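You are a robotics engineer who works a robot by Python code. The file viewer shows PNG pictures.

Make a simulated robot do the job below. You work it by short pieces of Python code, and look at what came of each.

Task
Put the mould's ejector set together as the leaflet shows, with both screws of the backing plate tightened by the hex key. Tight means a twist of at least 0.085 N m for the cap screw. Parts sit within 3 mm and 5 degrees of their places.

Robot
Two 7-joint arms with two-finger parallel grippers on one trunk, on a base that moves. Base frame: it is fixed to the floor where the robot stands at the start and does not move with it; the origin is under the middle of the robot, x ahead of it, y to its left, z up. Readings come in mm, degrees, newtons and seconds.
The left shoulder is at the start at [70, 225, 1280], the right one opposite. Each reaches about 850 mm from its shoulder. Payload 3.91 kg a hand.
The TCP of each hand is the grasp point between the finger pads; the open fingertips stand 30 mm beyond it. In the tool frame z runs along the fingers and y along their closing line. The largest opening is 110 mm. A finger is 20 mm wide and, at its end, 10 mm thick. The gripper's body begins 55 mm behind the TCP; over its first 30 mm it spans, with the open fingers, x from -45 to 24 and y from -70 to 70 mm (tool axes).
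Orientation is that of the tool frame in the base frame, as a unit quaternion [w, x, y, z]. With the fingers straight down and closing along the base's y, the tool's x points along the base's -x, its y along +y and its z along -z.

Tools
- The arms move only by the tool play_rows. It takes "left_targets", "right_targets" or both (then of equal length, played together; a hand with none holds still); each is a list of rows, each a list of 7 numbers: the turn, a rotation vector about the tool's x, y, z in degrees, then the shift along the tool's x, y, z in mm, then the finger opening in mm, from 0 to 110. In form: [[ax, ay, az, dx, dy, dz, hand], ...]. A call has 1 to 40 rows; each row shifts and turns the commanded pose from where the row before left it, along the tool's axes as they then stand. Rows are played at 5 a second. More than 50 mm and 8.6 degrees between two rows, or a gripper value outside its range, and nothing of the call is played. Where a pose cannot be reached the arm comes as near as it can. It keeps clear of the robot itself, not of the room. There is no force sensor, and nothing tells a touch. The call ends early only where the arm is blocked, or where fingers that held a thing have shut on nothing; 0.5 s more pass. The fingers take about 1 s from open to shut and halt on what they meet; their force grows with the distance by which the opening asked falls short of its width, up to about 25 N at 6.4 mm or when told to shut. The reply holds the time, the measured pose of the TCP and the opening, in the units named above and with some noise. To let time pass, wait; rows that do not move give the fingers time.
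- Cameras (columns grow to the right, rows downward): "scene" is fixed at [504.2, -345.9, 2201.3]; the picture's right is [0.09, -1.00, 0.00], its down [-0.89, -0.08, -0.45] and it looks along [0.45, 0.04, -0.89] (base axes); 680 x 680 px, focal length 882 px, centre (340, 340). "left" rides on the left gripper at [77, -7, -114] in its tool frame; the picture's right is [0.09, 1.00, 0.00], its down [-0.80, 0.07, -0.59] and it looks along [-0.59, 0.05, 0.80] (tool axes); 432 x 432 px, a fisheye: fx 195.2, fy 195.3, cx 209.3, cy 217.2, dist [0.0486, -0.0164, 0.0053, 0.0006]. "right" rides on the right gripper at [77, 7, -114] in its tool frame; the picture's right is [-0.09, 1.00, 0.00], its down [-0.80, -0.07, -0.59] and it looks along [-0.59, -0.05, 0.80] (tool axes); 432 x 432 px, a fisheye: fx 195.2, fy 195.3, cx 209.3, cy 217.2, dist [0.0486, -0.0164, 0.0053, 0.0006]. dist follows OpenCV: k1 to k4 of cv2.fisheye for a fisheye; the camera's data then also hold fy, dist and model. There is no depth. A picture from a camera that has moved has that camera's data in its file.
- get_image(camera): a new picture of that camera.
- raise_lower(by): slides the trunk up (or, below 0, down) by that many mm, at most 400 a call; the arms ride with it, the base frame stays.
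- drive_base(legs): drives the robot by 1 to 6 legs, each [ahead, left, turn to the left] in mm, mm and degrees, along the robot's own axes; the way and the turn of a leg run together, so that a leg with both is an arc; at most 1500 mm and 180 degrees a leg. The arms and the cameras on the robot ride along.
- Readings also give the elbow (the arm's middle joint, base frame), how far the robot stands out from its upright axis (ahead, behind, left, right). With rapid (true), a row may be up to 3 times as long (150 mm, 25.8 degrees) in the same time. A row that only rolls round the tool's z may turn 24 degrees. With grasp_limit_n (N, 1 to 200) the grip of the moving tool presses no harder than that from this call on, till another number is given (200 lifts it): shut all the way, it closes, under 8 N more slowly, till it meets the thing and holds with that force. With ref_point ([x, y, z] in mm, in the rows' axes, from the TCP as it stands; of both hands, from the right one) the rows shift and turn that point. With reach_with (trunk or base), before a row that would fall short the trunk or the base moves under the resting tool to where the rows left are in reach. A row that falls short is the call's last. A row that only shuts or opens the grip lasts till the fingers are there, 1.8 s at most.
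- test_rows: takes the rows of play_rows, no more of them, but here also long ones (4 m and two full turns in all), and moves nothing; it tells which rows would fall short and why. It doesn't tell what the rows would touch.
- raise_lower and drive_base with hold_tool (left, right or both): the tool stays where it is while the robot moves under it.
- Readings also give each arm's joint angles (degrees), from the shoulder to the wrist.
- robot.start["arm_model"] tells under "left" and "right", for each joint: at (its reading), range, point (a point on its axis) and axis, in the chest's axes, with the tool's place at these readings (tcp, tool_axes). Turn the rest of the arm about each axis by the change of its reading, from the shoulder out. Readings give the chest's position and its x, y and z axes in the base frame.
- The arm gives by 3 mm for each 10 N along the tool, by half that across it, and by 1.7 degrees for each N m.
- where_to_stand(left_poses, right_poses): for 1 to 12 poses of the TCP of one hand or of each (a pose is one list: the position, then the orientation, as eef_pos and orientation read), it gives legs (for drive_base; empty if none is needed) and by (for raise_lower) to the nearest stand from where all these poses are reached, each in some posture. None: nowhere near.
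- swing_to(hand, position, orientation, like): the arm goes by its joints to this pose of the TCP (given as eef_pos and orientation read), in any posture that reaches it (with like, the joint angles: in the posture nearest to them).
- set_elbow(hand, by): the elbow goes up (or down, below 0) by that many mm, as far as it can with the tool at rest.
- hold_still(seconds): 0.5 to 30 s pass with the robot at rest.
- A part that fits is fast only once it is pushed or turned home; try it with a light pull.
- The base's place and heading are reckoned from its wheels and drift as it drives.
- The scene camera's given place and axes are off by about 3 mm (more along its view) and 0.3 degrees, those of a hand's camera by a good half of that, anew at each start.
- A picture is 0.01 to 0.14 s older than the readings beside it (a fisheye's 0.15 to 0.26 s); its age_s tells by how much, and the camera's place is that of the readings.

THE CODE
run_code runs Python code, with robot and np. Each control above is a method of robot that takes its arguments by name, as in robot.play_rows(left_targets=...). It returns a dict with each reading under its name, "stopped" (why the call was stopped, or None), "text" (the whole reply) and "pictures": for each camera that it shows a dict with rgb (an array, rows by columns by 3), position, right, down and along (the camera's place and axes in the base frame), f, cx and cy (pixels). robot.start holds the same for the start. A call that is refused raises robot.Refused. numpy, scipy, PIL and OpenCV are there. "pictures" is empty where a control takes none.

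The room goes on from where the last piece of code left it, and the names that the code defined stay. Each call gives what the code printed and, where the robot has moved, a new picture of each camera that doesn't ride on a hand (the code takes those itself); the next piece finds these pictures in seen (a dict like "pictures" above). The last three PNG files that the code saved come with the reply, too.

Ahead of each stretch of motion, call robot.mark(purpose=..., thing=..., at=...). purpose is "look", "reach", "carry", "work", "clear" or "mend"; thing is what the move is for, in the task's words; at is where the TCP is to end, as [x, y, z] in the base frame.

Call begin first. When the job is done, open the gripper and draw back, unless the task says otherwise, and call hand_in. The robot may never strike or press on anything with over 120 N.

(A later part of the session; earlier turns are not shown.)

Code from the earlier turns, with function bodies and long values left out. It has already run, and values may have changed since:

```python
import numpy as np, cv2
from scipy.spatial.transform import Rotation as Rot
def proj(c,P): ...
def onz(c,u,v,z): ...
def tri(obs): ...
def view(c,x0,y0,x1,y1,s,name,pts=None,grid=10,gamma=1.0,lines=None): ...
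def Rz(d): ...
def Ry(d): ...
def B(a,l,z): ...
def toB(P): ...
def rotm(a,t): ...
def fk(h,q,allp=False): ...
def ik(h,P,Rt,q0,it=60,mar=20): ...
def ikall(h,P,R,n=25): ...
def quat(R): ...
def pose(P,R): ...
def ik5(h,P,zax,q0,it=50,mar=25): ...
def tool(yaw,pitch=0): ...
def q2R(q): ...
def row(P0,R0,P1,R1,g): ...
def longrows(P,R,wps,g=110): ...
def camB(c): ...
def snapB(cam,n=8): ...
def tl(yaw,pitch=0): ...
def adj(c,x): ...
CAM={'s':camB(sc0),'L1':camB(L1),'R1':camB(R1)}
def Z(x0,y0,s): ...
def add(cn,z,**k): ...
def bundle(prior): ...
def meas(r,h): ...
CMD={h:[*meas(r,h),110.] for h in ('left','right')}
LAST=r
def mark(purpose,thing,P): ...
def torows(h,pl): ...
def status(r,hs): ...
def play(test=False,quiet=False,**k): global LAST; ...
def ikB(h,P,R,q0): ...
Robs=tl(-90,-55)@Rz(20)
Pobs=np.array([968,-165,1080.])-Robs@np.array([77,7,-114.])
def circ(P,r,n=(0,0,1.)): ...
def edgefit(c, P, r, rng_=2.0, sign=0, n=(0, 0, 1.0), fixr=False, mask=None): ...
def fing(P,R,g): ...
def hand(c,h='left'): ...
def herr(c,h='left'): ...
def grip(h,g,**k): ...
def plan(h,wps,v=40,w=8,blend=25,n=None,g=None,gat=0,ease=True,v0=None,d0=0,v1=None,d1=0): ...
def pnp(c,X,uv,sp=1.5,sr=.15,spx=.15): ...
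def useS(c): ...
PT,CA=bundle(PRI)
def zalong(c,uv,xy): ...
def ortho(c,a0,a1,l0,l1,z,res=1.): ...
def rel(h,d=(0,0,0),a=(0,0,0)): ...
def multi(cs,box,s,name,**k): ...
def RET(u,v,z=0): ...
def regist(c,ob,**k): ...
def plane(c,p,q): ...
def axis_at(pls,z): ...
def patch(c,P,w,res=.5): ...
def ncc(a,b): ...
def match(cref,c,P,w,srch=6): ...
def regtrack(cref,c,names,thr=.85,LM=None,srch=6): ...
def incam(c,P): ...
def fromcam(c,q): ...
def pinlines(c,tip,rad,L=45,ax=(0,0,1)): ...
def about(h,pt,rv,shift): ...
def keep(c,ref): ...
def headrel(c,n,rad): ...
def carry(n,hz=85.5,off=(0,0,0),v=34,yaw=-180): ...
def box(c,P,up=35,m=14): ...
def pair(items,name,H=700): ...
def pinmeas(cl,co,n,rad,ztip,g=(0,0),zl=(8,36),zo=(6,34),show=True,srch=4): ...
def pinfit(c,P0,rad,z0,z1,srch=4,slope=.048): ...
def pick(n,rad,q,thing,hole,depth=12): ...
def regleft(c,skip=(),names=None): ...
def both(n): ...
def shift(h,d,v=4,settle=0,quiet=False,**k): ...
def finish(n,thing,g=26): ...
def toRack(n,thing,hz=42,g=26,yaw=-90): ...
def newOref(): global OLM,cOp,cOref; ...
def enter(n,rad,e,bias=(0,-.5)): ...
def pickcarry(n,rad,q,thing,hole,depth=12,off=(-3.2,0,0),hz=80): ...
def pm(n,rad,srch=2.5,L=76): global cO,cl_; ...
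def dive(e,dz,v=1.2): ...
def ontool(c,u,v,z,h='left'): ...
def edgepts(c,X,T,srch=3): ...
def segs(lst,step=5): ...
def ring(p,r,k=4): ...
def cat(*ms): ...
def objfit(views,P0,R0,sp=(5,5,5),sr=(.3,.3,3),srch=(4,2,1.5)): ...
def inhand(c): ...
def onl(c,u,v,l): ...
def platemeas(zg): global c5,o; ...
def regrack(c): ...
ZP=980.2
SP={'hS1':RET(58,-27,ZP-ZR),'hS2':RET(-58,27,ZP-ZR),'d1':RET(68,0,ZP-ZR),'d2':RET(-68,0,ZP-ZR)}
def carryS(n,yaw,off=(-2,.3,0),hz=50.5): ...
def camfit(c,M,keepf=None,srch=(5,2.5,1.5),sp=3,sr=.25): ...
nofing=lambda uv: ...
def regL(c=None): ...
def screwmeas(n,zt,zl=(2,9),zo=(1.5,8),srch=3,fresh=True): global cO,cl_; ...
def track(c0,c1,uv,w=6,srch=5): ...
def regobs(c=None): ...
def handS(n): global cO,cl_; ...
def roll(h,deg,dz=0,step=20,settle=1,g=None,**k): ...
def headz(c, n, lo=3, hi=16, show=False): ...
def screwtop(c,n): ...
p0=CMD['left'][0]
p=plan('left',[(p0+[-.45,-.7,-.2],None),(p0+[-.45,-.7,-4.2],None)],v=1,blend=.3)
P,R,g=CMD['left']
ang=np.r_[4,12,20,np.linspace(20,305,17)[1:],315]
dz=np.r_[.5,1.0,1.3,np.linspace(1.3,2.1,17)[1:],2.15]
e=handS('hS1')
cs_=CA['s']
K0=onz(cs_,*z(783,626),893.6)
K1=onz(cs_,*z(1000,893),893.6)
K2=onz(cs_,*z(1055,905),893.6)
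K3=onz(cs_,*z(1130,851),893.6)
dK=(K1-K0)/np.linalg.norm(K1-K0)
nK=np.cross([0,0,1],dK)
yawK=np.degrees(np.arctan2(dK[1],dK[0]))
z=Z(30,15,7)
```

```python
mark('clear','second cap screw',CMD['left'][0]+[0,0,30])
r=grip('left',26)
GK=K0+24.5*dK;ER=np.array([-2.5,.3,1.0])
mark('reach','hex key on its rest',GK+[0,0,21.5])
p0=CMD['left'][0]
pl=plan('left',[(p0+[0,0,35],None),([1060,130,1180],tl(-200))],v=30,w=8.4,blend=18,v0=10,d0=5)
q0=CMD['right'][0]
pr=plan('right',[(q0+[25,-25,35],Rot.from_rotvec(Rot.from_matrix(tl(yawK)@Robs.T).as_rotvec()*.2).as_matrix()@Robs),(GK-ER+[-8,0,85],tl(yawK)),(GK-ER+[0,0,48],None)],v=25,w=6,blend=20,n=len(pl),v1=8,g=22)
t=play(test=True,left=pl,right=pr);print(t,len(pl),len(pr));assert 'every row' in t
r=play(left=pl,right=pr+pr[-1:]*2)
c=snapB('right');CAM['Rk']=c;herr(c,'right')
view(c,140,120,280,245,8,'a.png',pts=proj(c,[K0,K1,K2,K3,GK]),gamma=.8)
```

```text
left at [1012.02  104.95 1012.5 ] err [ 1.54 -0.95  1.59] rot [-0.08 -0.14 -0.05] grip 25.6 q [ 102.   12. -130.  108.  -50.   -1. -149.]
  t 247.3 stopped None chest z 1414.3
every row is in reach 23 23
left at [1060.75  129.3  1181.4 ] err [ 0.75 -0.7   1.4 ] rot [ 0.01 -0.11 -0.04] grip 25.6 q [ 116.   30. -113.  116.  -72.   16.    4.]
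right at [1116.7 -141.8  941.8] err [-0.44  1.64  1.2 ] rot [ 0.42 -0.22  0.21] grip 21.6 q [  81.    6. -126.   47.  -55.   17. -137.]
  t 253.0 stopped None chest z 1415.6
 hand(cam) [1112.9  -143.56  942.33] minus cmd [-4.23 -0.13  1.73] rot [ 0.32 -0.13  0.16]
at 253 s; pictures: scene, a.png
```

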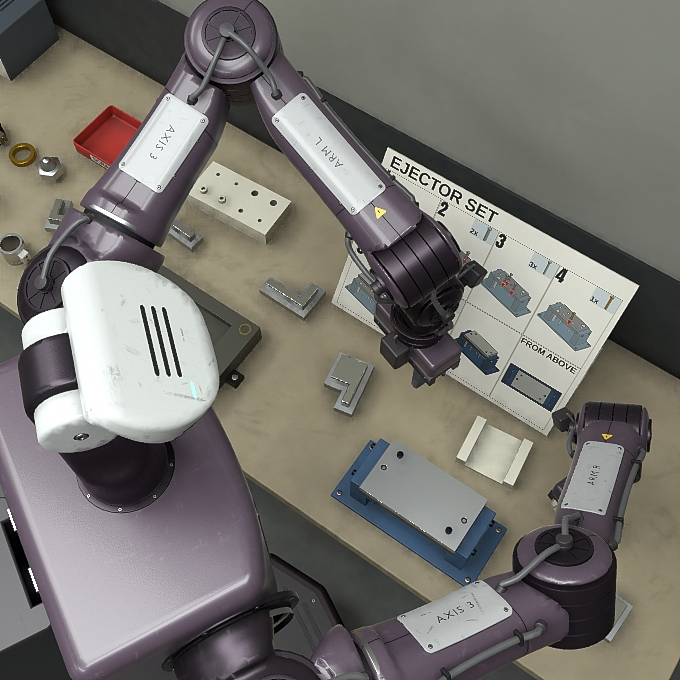

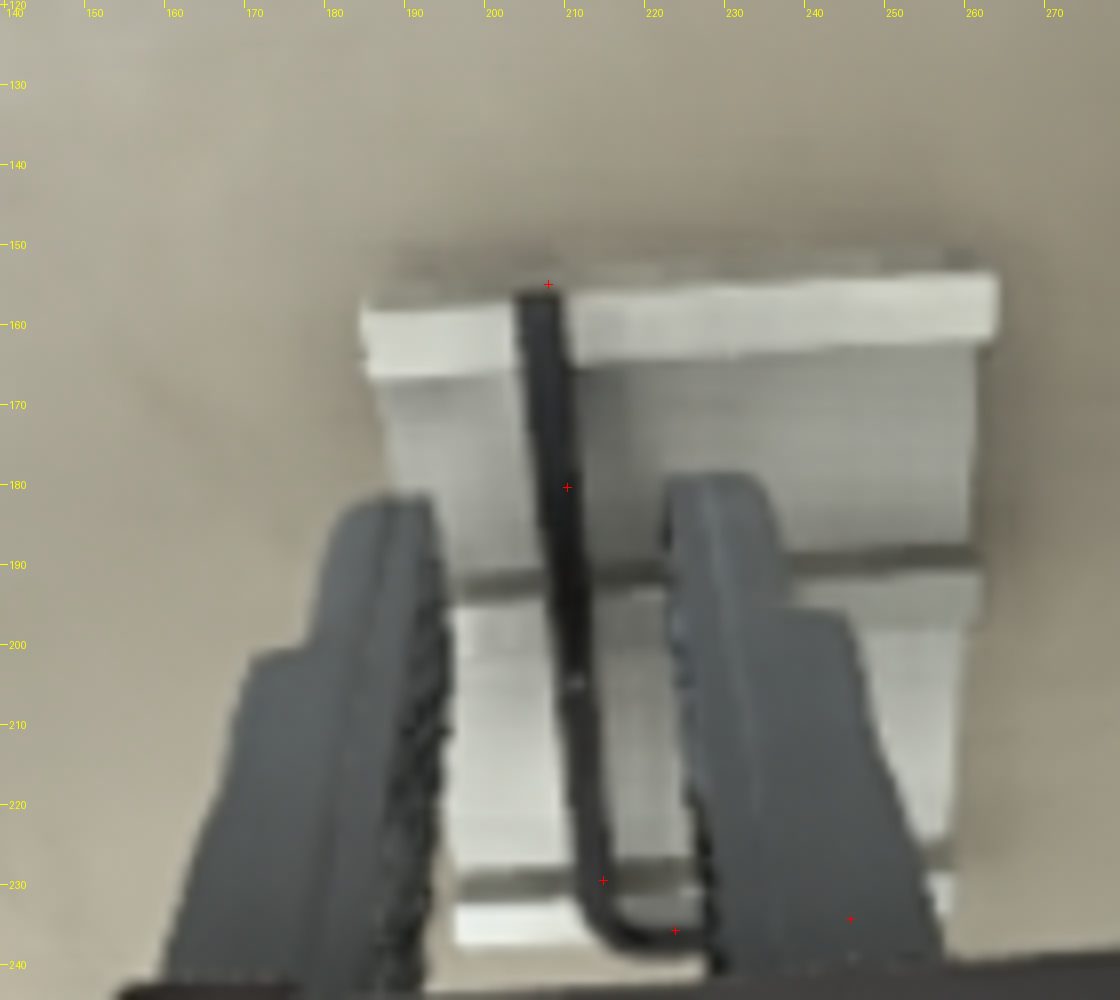

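```python
P,R=hand(c,'right');zr=P[2]-891
T=lambda p,z:ontool(c,*p,z,'right')
print(zr,'rib1',T((184.5,158.4),zr),T((264.3,153.4),zr),T((200,165.9),zr),'rib2',T((200,194.8),zr),'foot',T((200,191.2),zr+8.7))
k0,k1=T((206.9,157),zr-2.5),T((213.4,228),zr-2.5);print(k0,k1,'width',T((209.9,157.5),zr-2.5)[1]-T((203.9,157.5),zr-2.5)[1])
xm=(T((200,165.9),zr)[0]+T((200,194.8),zr)[0])/2;sl=(k0[1]-k1[1])/(k0[0]-k1[0]);ym=k0[1]+sl*(xm-k0[0]);print(xm,ym,np.degrees(sl))
a=(0,0,np.degrees(sl))
p=plan('right',[rel('right',(xm,ym,10),a),rel('right',(xm,ym,zr+5.3-30),a)],v=6,blend=5);r=play(right=p+p[-1:]*2)
c=snapB('right');CAM['Rk2']=c;P,R=hand(c,'right')
view(c,160,140,280,245,9,'a.png',lines=[proj(c,[P+R@[x,0,22.2] for x in np.linspace(30,-50,9)])],gamma=.8)
```

```text
51.33004288994812 rib1 [ 23.46 -19.55  51.33] [22.87 51.35 51.33] [14.91 -6.69 51.33] rib2 [-14.96 -10.11  51.33] foot [-15.7  -10.55  60.03]
[23.6   0.39 48.83] [-55.8   -0.22  48.83] width 5.1686284349287455
-0.023677132709828186 0.2047701694943526 0.4380630010245894
right at [1116.14 -142.23  915.  ] err [-1.18  1.31  1.03] rot [ 0.42 -0.22  0.64] grip 21.6 q [  77.    3. -128.   40.  -53.   19. -139.]
  t 254.7 stopped None chest z 1415.6
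at 255 s; pictures: scene, a.png
```

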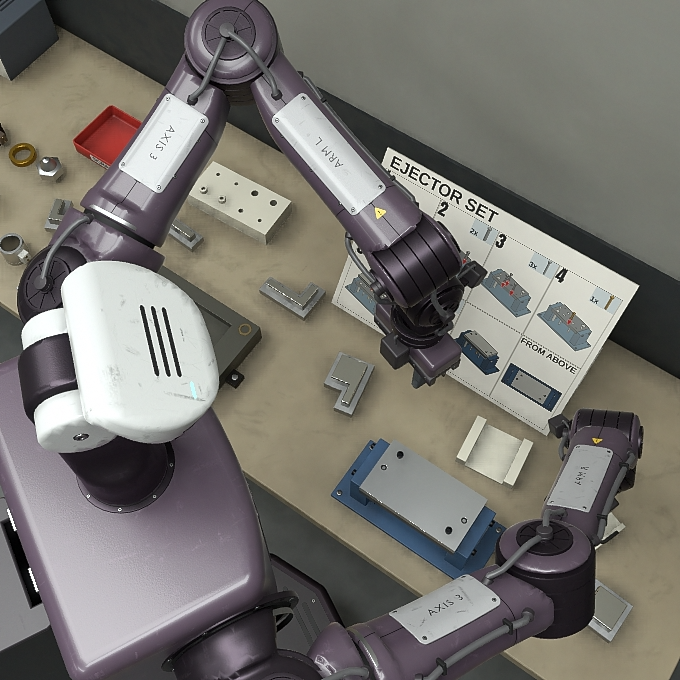

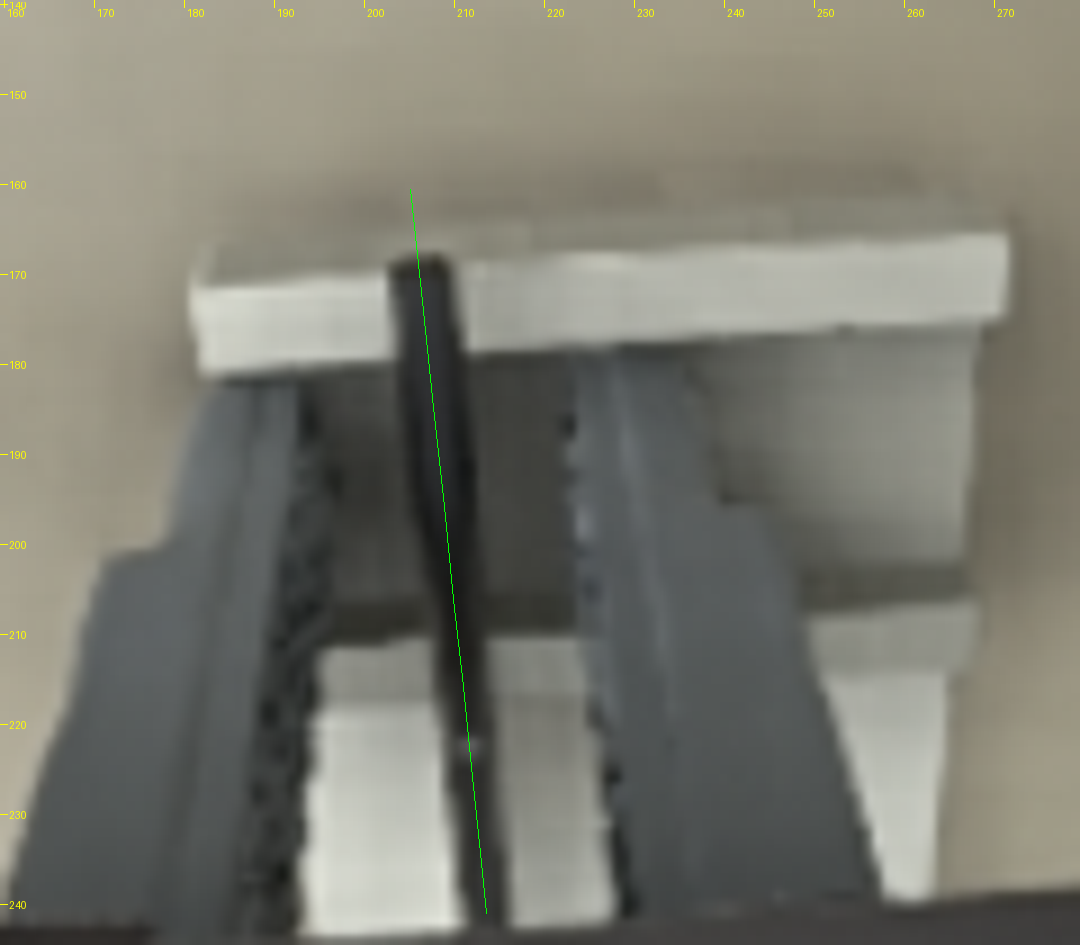

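```python
KEYPOSE=(CMD['right'][0].copy(),CMD['right'][1].copy())
l0=snapB('left')
r=grip('right',0);c2=snapB('right');assert 2.5<r['right_grip_width']<7
HO=np.array([1095,20,1045.])
mark('carry','hex key, turned upright for the left hand',HO)
r=shift('right',[0,0,22],v=6,settle=1);c3=snapB('right');l1=snapB('left')
multi([c2,c3],(175,150,245,245),9,'a.png',gamma=.7)
u,v=proj(l1,K1).astype(int);print(u,v);multi([l0,l1],(u-35,v-35,u+35,v+35),9,'b.png',gamma=.8)
```

```text
right at [1116.06 -141.69  915.1 ] err [-1.25  1.84  1.13] rot [ 0.41 -0.06  0.17] grip 4.7 q [  76.    2. -128.   39.  -53.   19. -138.]
  t 255.7 stopped None chest z 1415.6
right at [1115.38 -143.12  938.  ] err [-1.94  0.42  2.03] rot [ 0.41 -0.06  0.17] grip 4.7 q [  80.    5. -127.   45.  -54.   18. -137.]
  t 257.5 stopped None chest z 1415.6
351 92
at 258 s; pictures: scene, a.png, b.png
```

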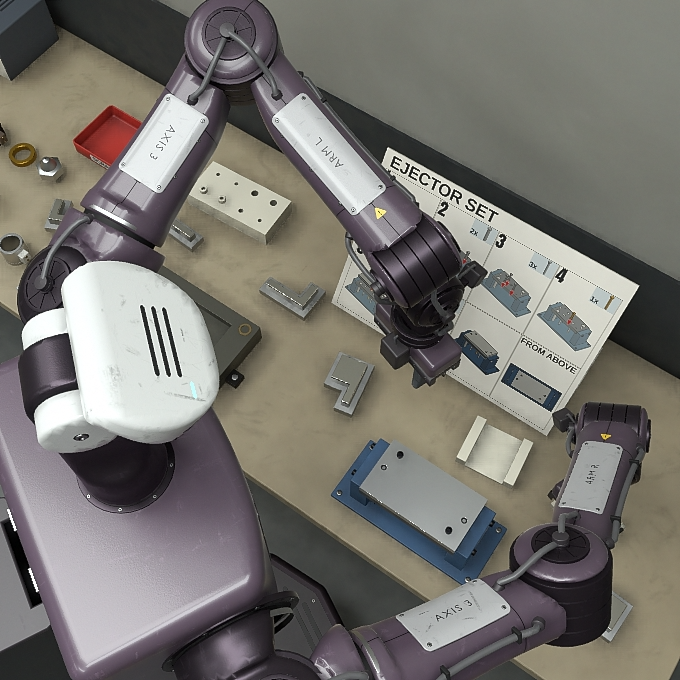

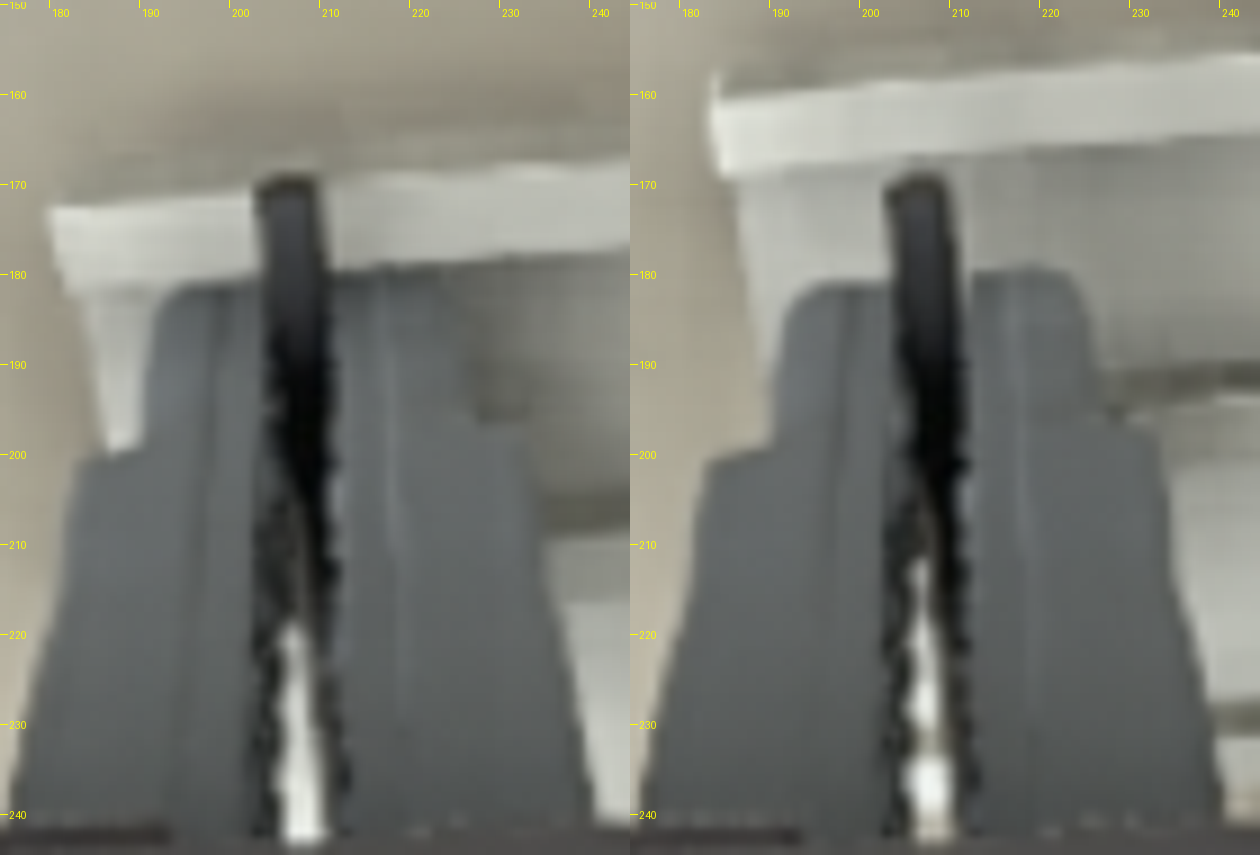

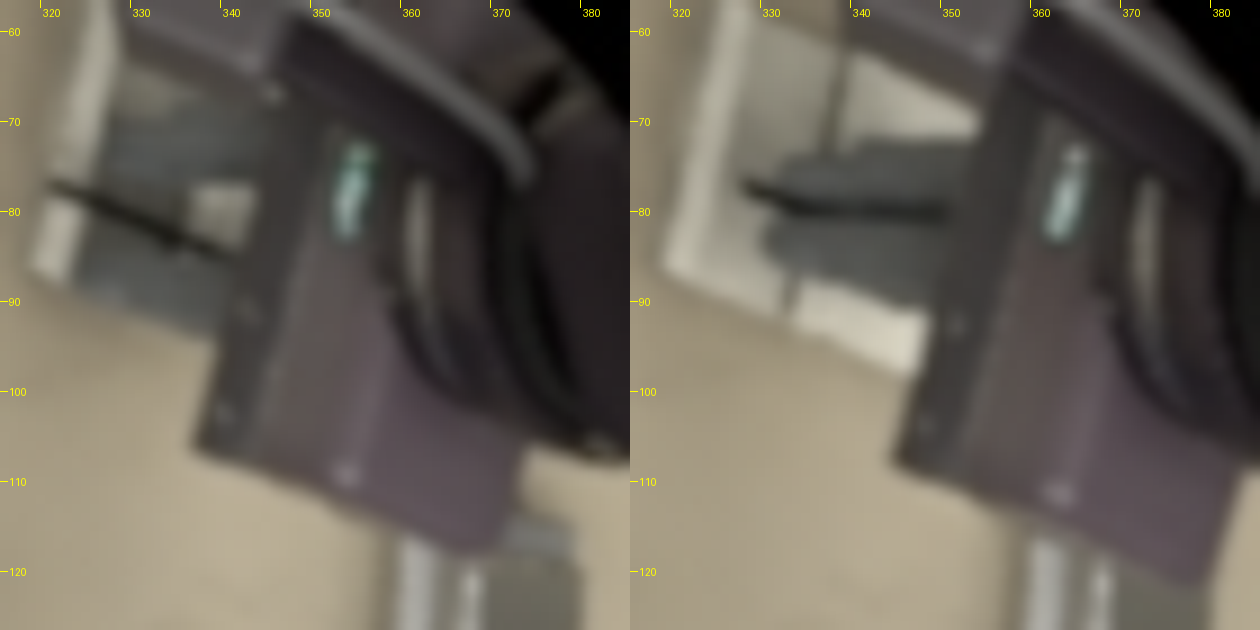

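```python
KW=[([1100,-135,1000],tl(-150,5)),([1090,-85,1045],tl(-225,35)),(HO-[0,22,0],tl(-270,90))]
pr=plan('right',KW,v=25,w=8,blend=20,v0=10)
pl=plan('left',[(HO+[0,0,123],tl(-180))],n=len(pr))
print(len(pr));print(np.array([p+R@[105,7,-120] for p,R,_ in pr[::3]+pr[-1:]]).round())
t=play(test=True,left=pl,right=pr);print(t);assert 'every row' in t
r=play(left=pl,right=pr+pr[-1:]*3)
cL_=snapB('left');cR_=snapB('right');herr(cL_);herr(cR_,'right');sc=useS(snapB('scene'))
view(cL_,150,110,300,240,8,'a.png',gamma=.7);view(cR_,100,0,330,245,4.5,'b.png',gamma=.8)
```

```text
25
[[1168.  -50. 1060.]
 [1195.  -69. 1094.]
 [1221. -101. 1103.]
 [1232. -136. 1100.]
 [1221. -173. 1088.]
 [1193. -197. 1061.]
 [1156. -192. 1017.]
 [1116. -158.  967.]
 [1088. -122.  940.]
 [1088. -122.  940.]]
right hand would fall short: row 11, 12, 13, 14, 15, 16, 17, 18, 19, 20, 21, 22, 23, 24 (row 11: joint 3 at its end (1 is at the shoulder); short by 5.0 mm and 6.0 degrees; another posture of the arm reaches the last pose; with reach_with the robot looks for a place from which the rows are in reach)
Traceback (most recent call last):
  File "code99", line 6, in <module>
    t=play(test=True,left=pl,right=pr);print(t);assert 'every row' in t
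                                                       ^^^^^^^^^^^^^^^^
AssertionError
at 258 s; pictures: scene
```

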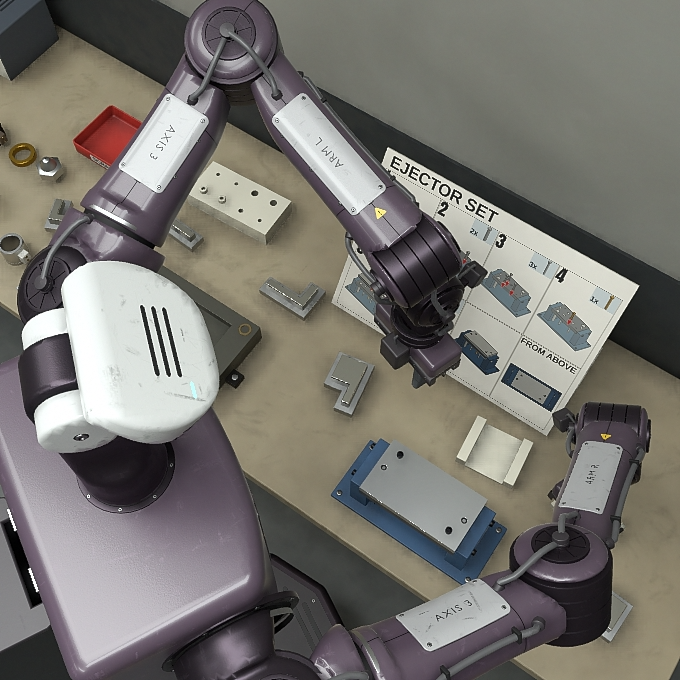

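```python
def tilt(yaw,p,d=60): return Rz(d)@Ry(-p)@Rz(-d)@tl(yaw)
HO=np.array([1085,-10,1070.]);RHO=tl(60,90)
KW=[([1098,-135,1000],tilt(-150,8)),([1080,-85,1055],tilt(-235,42)),(HO-22*RHO[:,2],RHO)]
pr=plan('right',KW,v=25,w=8,blend=20,v0=10)
pl=plan('left',[(HO+[0,0,123],tl(-210))],n=len(pr))
print(len(pr));print(np.array([p+R@[105,7,-120] for p,R,_ in pr[::3]+pr[-1:]]).round())
t=play(test=True,left=pl,right=pr);print(t);assert 'every row' in t
r=play(left=pl,right=pr+pr[-1:]*3)
cL_=snapB('left');cR_=snapB('right');herr(cL_);herr(cR_,'right');sc=useS(snapB('scene'))
view(cL_,150,110,300,240,8,'a.png',gamma=.7);view(cR_,100,0,330,245,4.5,'b.png',gamma=.8)
```

```text
28
[[1167.  -52. 1062.]
 [1182.  -84. 1108.]
 [1192. -128. 1131.]
 [1186. -169. 1138.]
 [1162. -207. 1130.]
 [1132. -230. 1105.]
 [1096. -232. 1067.]
 [1062. -210. 1022.]
 [1030. -168.  982.]
 [1008. -129.  965.]
 [1008. -129.  965.]]
every row is in reach
left at [1085.88  -10.56 1195.9 ] err [ 0.88 -0.56  2.9 ] rot [-0.12 -0.34 -0.25] grip 25.6 q [ 113.    5. -113.   83.  -72.   25.  -14.]
right at [1071.33  -28.1  1072.5 ] err [-2.67  0.96  2.5 ] rot [ 0.29 -0.29  0.5 ] grip 4.7 q [ 31.  32. -44.  69. -57.  45.  11.]
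  t 264.5 stopped None chest z 1415.6
 hand(cam) [1086.82  -10.36 1198.99] minus cmd [ 1.82 -0.36  5.99] rot [-0.14 -0.36 -0.18]
 hand(cam) [1071.21  -28.74 1073.92] minus cmd [-2.79  0.31  3.92] rot [ 0.36 -0.5   0.5 ]
at 265 s; pictures: scene, a.png, b.png
```

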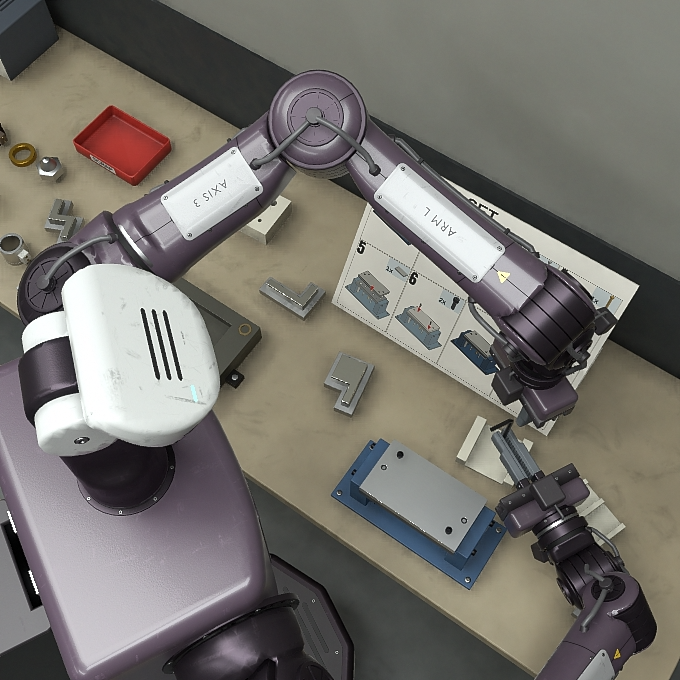

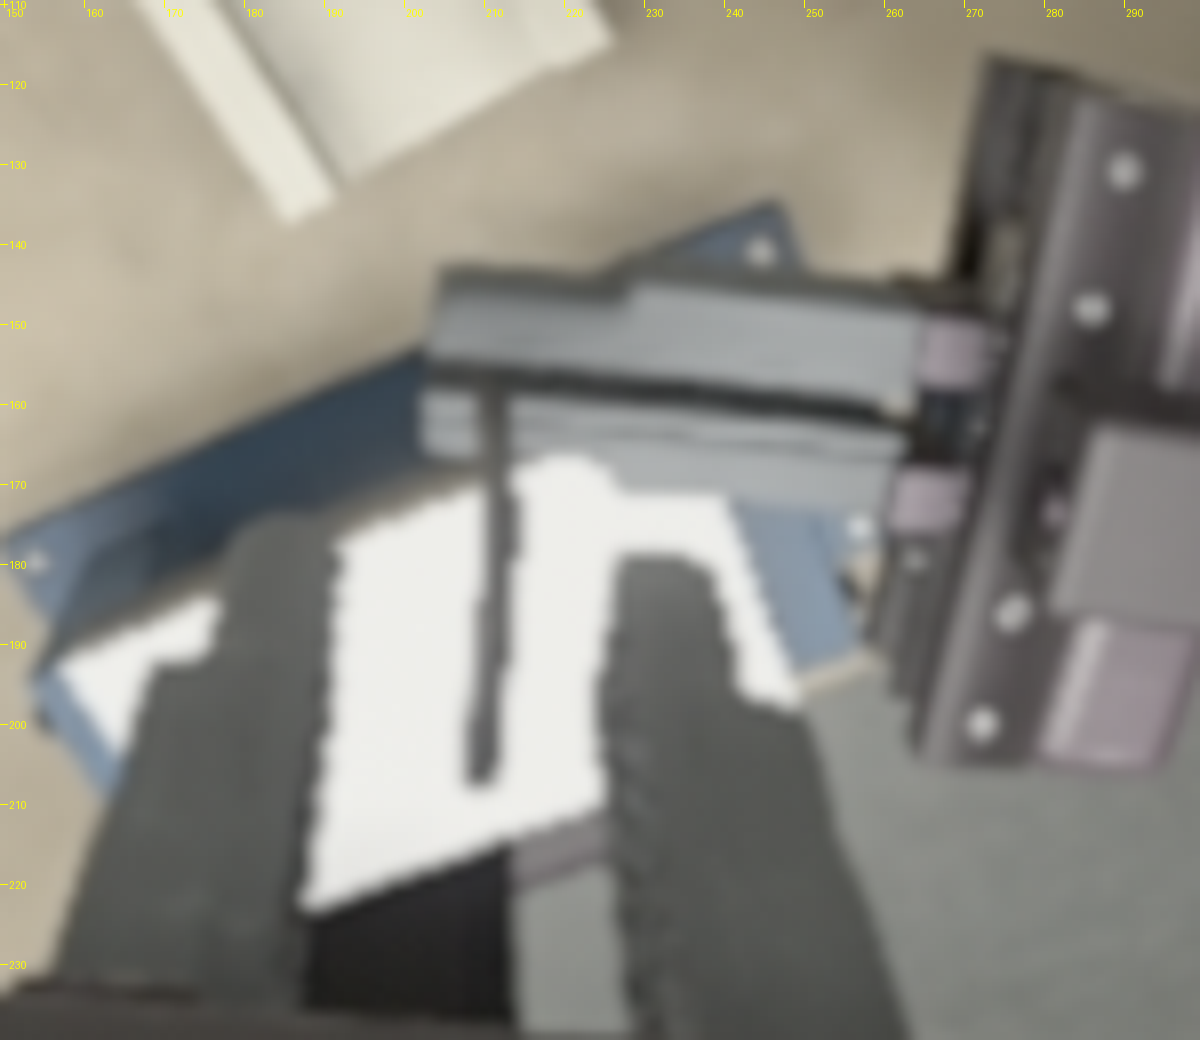

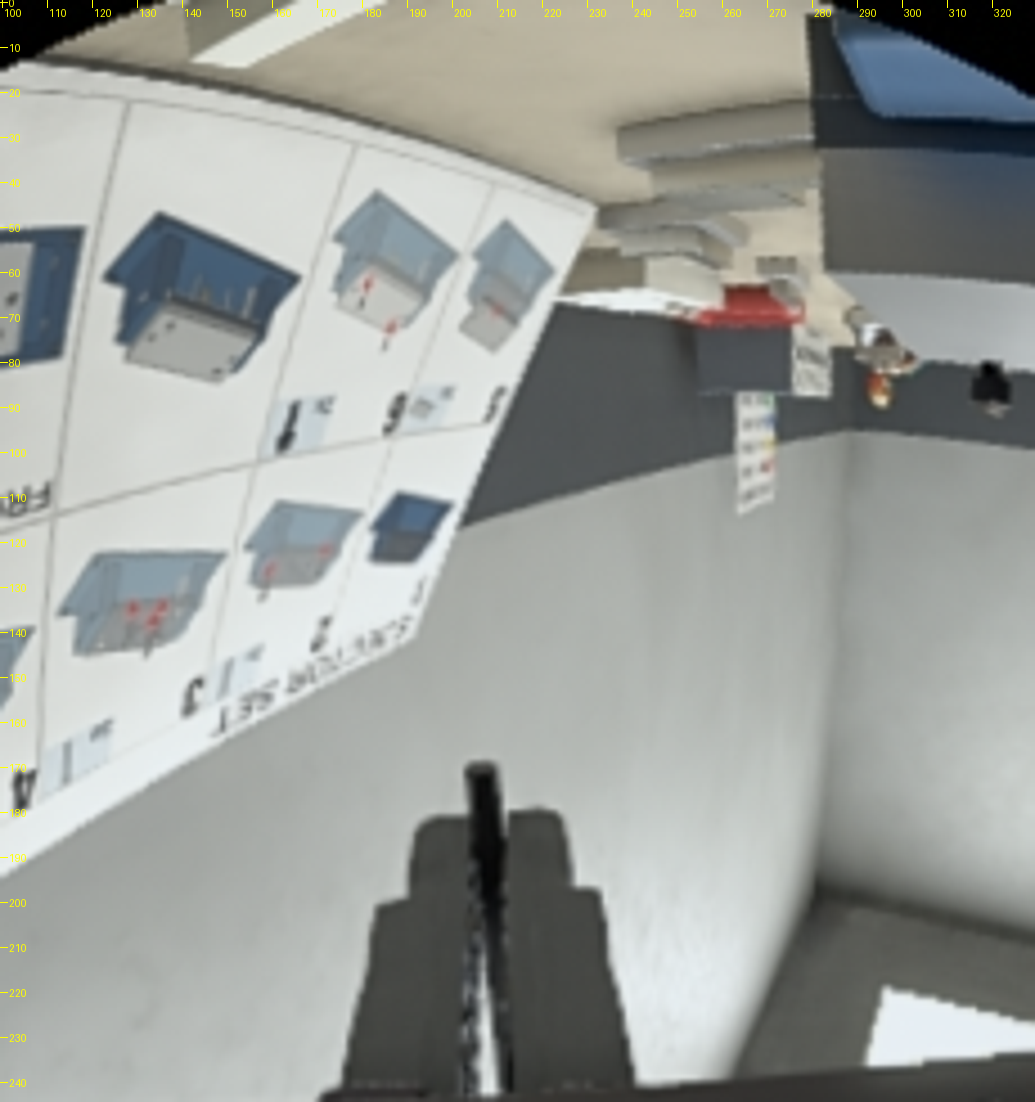

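```python
print(CMD)
cL_=snapB('left'); cR_=snapB('right')
print(cL_.keys())
print(hand(cL_,'left')); print(hand(cR_,'right'))
```

```text
{'left': [array([1085.,  -10., 1193.]), array([[ 0.87, -0.5 ,  0.  ],
       [-0.5 , -0.87, -0.  ],
       [ 0.  ,  0.  , -1.  ]]), 26], 'right': [array([1074.  ,  -29.05, 1070.  ]), array([[ 0.  , -0.87,  0.5 ],
       [-0.  ,  0.5 ,  0.87],
       [-1.  , -0.  ,  0.  ]]), 0]}
dict_keys(['position', 'right', 'down', 'along', 'f', 'cx', 'cy', 'fy', 'dist', 'model', 'age_s', 'rgb', 'img', 'sd', 'noise'])
(array([1086.82,  -10.36, 1198.99]), array([[ 0.86, -0.5 ,  0.01],
       [-0.5 , -0.86, -0.  ],
       [ 0.01, -0.  , -1.  ]]))
(array([1071.21,  -28.74, 1073.92]), array([[ 0.01, -0.87,  0.49],
       [ 0.01,  0.49,  0.87],
       [-1.  , -0.  ,  0.01]]))
at 265 s; pictures: none, as the robot has not moved
```

```python
view(cL_,150,100,270,240,6,'a.png',gamma=0.8)
view(cR_,60,20,360,320,3,'b.png',gamma=0.8)
sc=useS(snapB('scene'))
print(proj(sc,[1085,-10,1120]))
u,v=proj(sc,[1085,-10,1120])
view(sc,int(u)-90,int(v)-90,int(u)+90,int(v)+90,5,'c.png')
```

```text
[509.26 421.36]
at 265 s; pictures: a.png, b.png, c.png
```

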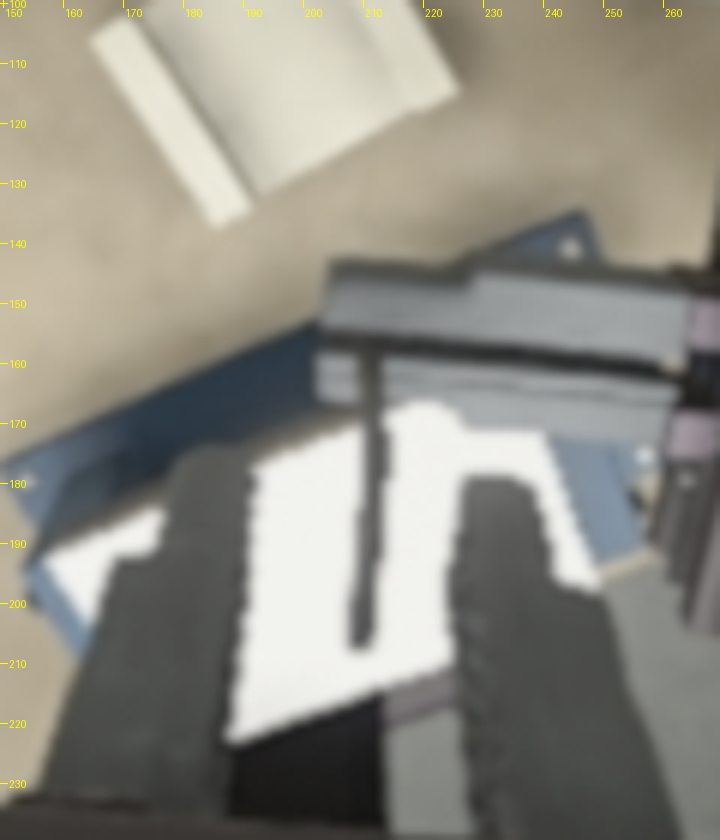

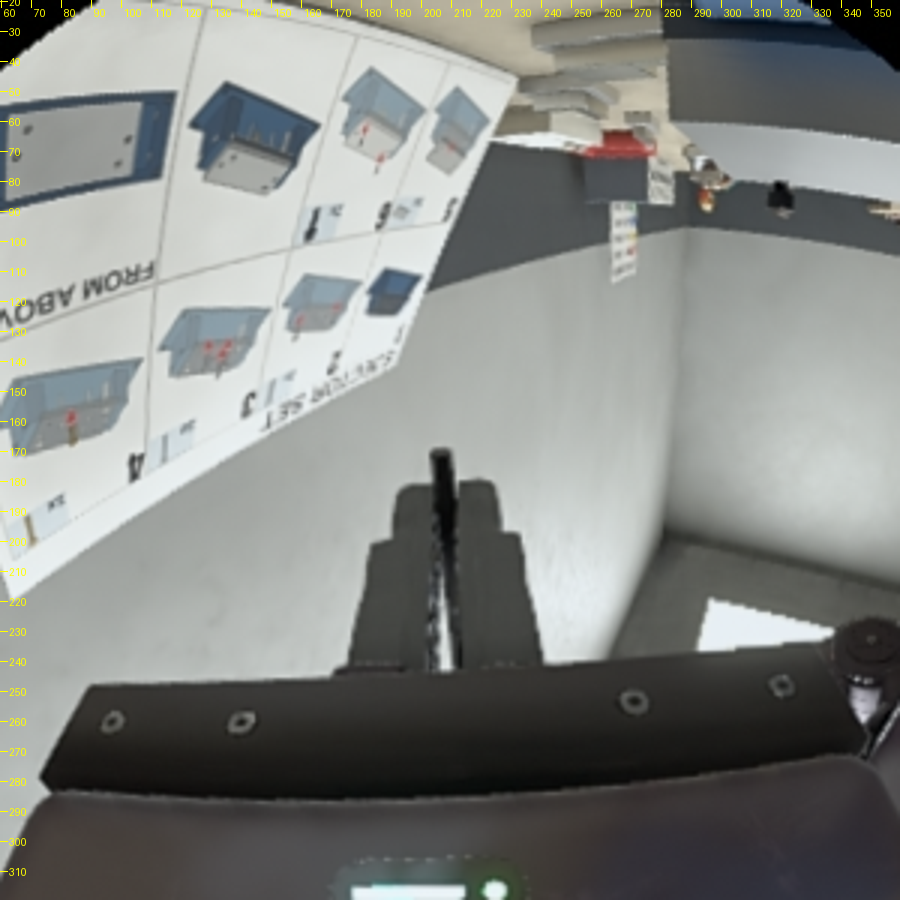

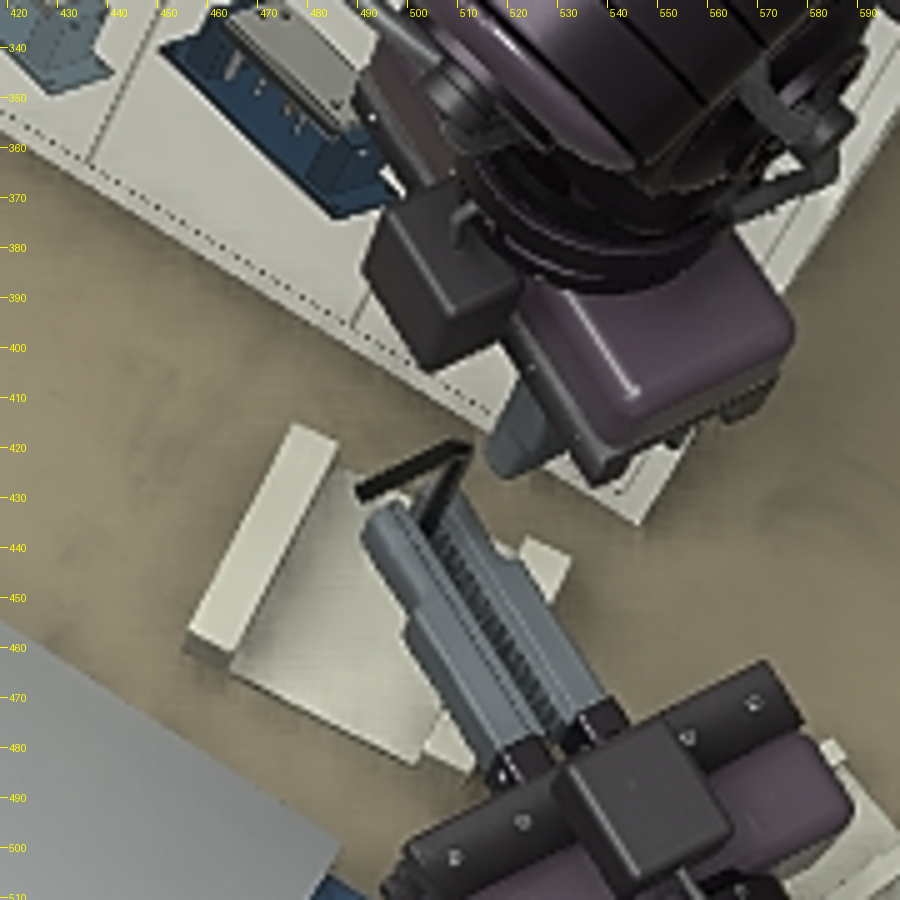

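```python
PL,RL=hand(cL_,'left'); PR,RR=hand(cR_,'right')
def inL(P): return RL.T@(np.array(P)-PL)
for z in (1080,1083,1086):
    print(z, inL(onz(cL_,211.2,156.8,z)))
print('by kinematics', inL(PR+RR@np.array([0,0,22.2])), inL(PR+RR@np.array([23.6-95.7,0,22.2])))
# short arm end -> height
for z in (1140,1143,1146):
    print('end',z, inL(onz(cL_,209.6,207.5,z)))
# scene cam: bend & end
for uv in [(511.5,420),(490,429.5)]:
    print([inL(onz(sc,*uv,z)) for z in (1140,1143,1146)])
print(inL(tri([(sc,490,429.5),(cL_,209.6,207.0)])[0]) if True else 0)
```

```text
1080 [ -3.33   3.74 118.97]
1083 [ -2.32   3.62 115.98]
1086 [ -1.31   3.5  112.98]
by kinematics [ -5.35   1.67 124.82] [-5.18  2.31 52.72]
end 1140 [-38.2    4.71  58.73]
end 1143 [-36.22   4.53  55.75]
end 1146 [-34.24   4.35  52.76]
[array([-5.67,  5.67, 58.95]), array([-6.73,  6.47, 55.94]), array([-7.78,  7.28, 52.93])]
[array([-37.39,   4.84,  58.74]), array([-38.36,   5.65,  55.73]), array([-39.32,   6.45,  52.72])]
[-37.45   4.76  58.63]
at 265 s; pictures: none, as the robot has not moved
```

```python
P,R,g=CMD['left']
T=P+R@np.array([-3.7,3.8,45])
print(T)
mark('reach','hex key',T)
rows=plan('left',[(P+R@np.array([-3.4,3.5,22]),None),(T,None)],v=8,blend=8)
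print(len(rows))
rows+= [[0,0,0,0,0,0,26]]*2
play(left=rows)
cL_=snapB('left'); cR_=snapB('right')
PL,RL=hand(cL_,'left'); PR,RR=hand(cR_,'right')
print(PL,PR)
print('by kinematics', inL(PR+RR@np.array([23.6,0,22.2])), inL(PR+RR@np.array([23.6-95.7,0,22.2])))
view(cL_,160,130,260,260,7,'a.png',gamma=0.8)
sc=useS(snapB('scene'))
u,v=proj(sc,[1085,-10,1120])
view(sc,int(u)-50,int(v)-50,int(u)+50,int(v)+50,8,'c.png')
```

```text
[1079.9   -11.44 1148.  ]
8
Traceback (most recent call last):
  File "code104", line 8, in <module>
    play(left=rows)
    ~~~~^^^^^^^^^^^
  File "code15", line 44, in play
    r=robot.play_rows(**{h+'_targets':torows(h,p[i:i+40]) for h,p in pls.items()},**k);LAST=r
                                      ~~~~~~^^^^^^^^^^^^^
  File "code15", line 32, in torows
    for p,Rn,g in pl: out.append(row(P,R,p,Rn,g));P,R=p,Rn
        ^^^^^^
ValueError: too many values to unpack (expected 3)
at 265 s; pictures: none, as the robot has not moved
```

```python
print(CMD['left'][0])
rows=rows[:-2]; rows+= [rows[-1]]*2
play(left=rows)
cL_=snapB('left'); cR_=snapB('right')
PL,RL=hand(cL_,'left'); PR,RR=hand(cR_,'right')
print(PL,PR)
print('by kinematics', inL(PR+RR@np.array([23.6,0,22.2])), inL(PR+RR@np.array([23.6-95.7,0,22.2])))
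view(cL_,160,130,260,260,7,'a.png',gamma=0.8)
sc=useS(snapB('scene'))
u,v=proj(sc,[1085,-10,1120])
view(sc,int(u)-50,int(v)-50,int(u)+50,int(v)+50,8,'c.png')
```

```text
[1085.  -10. 1193.]
left at [1081.1   -11.65 1150.8 ] err [ 1.2  -0.21  2.8 ] rot [-0.12 -0.34 -0.25] grip 25.6 q [ 109.    4. -116.   83.  -68.   21.  -12.]
  t 266.6 stopped None chest z 1415.4
[1081.16  -11.56 1154.46] [1071.03  -28.86 1073.96]
by kinematics [ -0.81  -2.04 103.88] [-0.67 -1.39  8.18]
at 267 s; pictures: scene, a.png, c.png
```

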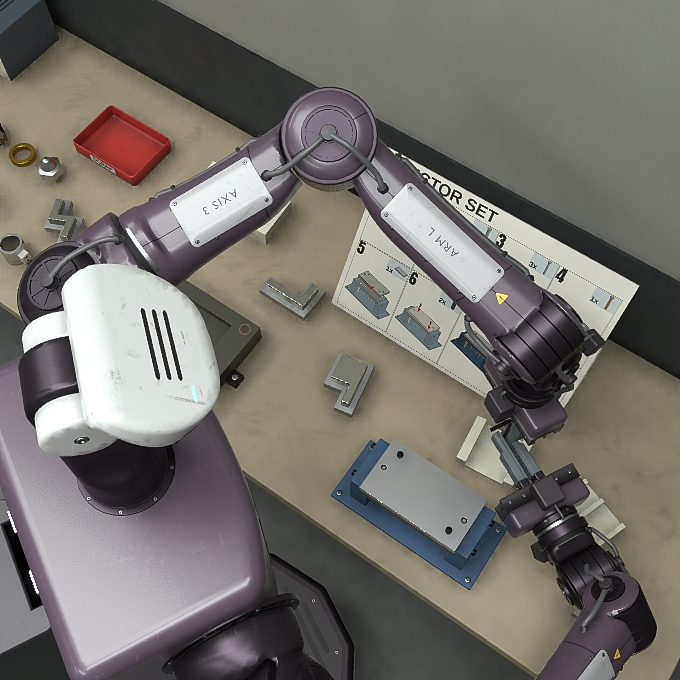

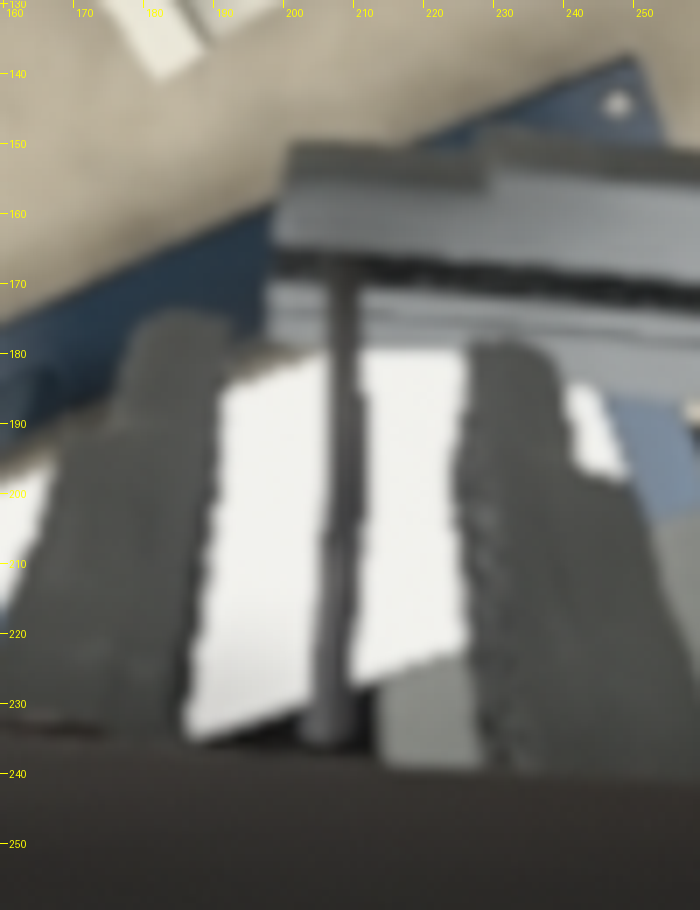

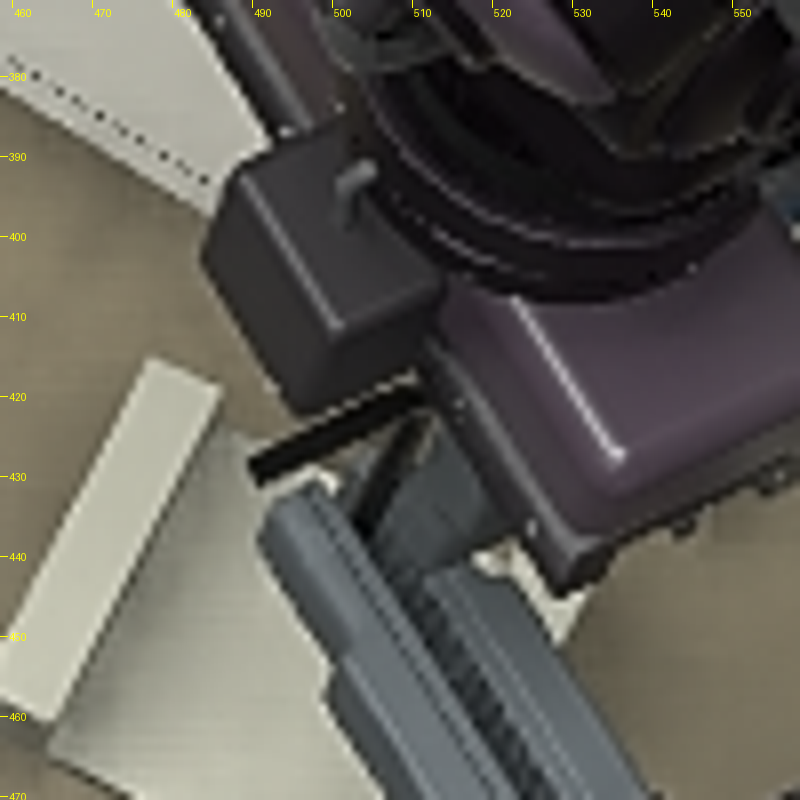

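```python
for z in (68,70.5,73):
    print(z, ontool(cL_,208.5,167.8,z,'left'))
for z in (6,8,10,12):
    print('bend',z, ontool(cL_,208.3,200,z,'left'),'end',ontool(cL_,206,235.5,z,'left'))
# average of several readings
acc=[]
for i in range(12):
    a=snapB('left'); b=snapB('right')
    PL,RL=hand(a,'left'); PR,RR=hand(b,'right')
    acc.append(np.r_[inL(PR+RR@np.array([23.6,0,22.2])), inL(PR+RR@np.array([23.6-95.7,0,22.2]))])
acc=np.array(acc); print(acc.mean(0),acc.std(0))
print(meas(LAST,'left'),meas(LAST,'right'))
```

```text
68 [ 2.31  0.04 68.  ]
70.5 [ 1.3   0.13 70.5 ]
73 [ 0.29  0.21 73.  ]
bend 6 [ 2.98 -0.03  6.  ] end [-30.62   0.97   6.  ]
bend 8 [1.77 0.07 8.  ] end [-32.41   1.08   8.  ]
bend 10 [ 0.55  0.17 10.  ] end [-34.2   1.2  10. ]
bend 12 [-0.67  0.27 12.  ] end [-35.98   1.31  12.  ]
[ -0.81  -2.04 103.88  -0.67  -1.39   8.18] [0. 0. 0. 0. 0. 0.]
(array([1081.1 ,  -11.65, 1150.8 ]), array([[ 0.86, -0.5 ,  0.01],
       [-0.5 , -0.86, -0.  ],
       [ 0.01, -0.  , -1.  ]])) (array([1071.07,  -28.24, 1072.5 ]), array([[ 0.  , -0.87,  0.49],
       [ 0.  ,  0.49,  0.87],
       [-1.  , -0.  ,  0.01]]))
at 267 s; pictures: none, as the robot has not moved
```

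```python
grip('left',0,grasp_limit_n=15)
HOL=[CMD['left'][0].copy(),CMD['left'][1].copy()]
HOR=[CMD['right'][0].copy(),CMD['right'][1].copy()]
cL_=snapB('left'); cHO=cL_
view(cL_,160,130,260,260,7,'a.png',gamma=0.8)
P,R,g=CMD['right']
RW=[(P-28*R[:,2],R),([1062,-95,1062],tilt(-235,42)),([1030,-150,1035],tilt(-150,8)),([960,-150,990],tl(-95,-35)@Rz(12)),(Pobs,Robs)]
rr=plan('right',RW,v=28,w=8,g=26)
print(len(rr))
pts=np.array([[0,20,30],[0,-20,30],[100,35,-95],[100,-25,-95],[100,35,-140],[100,-25,-140],[24,70,-55],[24,-70,-55],[-45,70,-55],[-45,-70,-55]])
def clr(p,Rn):
    W=p+pts@Rn.T
    lo=np.array([925,-77,880]);hi=np.array([1035,170,900])
    d1=np.linalg.norm(np.maximum(np.maximum(lo-W,W-hi),0),axis=1).min()
    lo=np.array([935,-55,880]);hi=np.array([1028,150,991])
    d2=np.linalg.norm(np.maximum(np.maximum(lo-W,W-hi),0),axis=1).min()
    return round(min(d1,d2)),round(W[:,2].min())
print([clr(p,Rn) for p,Rn,g in rr])
play(right=rr,test=True)
```

```text
left at [1081.24  -11.91 1151.  ] err [ 1.35 -0.47  3.  ] rot [ 0.23 -0.   -0.09] grip 4.5 q [ 109.    3. -116.   83.  -68.   22.  -12.]
  t 268.6 stopped None chest z 1415.4
31
[(51, 970), (54, 974), (57, 980), (64, 987), (64, 997), (60, 1008), (56, 1018), (53, 1029), (51, 1033), (51, 1030), (52, 1026), (56, 1023), (60, 1021), (65, 1018), (63, 1016), (60, 1014), (58, 1012), (59, 1010), (61, 1006), (64, 1003), (67, 999), (70, 996), (72, 992), (72, 986), (72, 980), (72, 973), (68, 964), (59, 955), (46, 945), (37, 938), (34, 934)]
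at 269 s; pictures: scene, a.png
```

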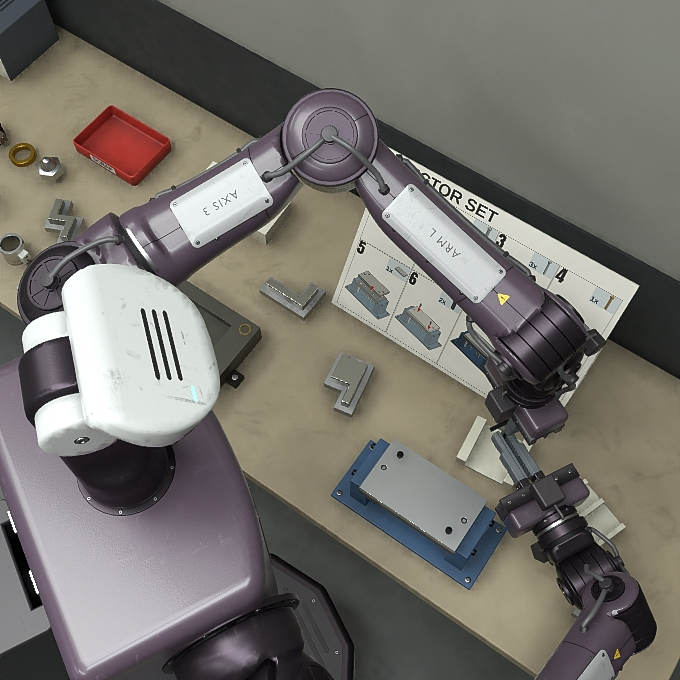

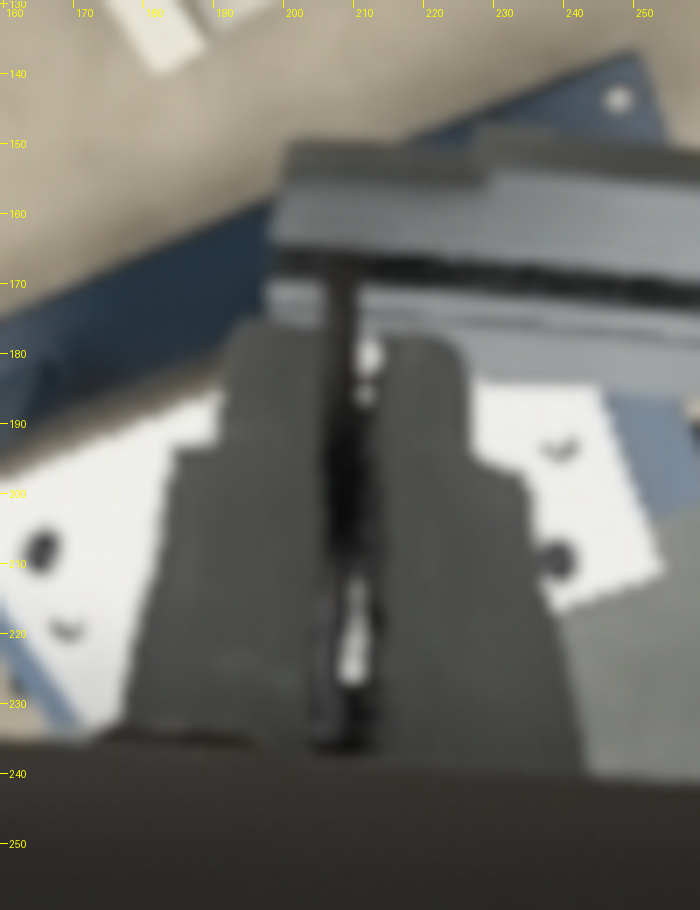

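```python
TIP=104.
S2=np.array(SP['hS2'][:2]); S1=np.array(SP['hS1'][:2])
TL=np.r_[S2+[0.95,1.6],ZP+10+14+TIP-3]
P,R,g=CMD['left']
ll=plan('left',[((P+TL)/2+[0,0,8],tl(-127)),(TL,tl(-45))],v=14,w=8,n=24)
print(len(ll),len(rr))
ll=[(P,R,g)]*(len(rr)-len(ll))+ll
r=play(left=ll,right=rr,test=True); print(r if not isinstance(r,dict) else r['text'])
```

```text
24 31
every row is in reach
at 269 s; pictures: scene
```

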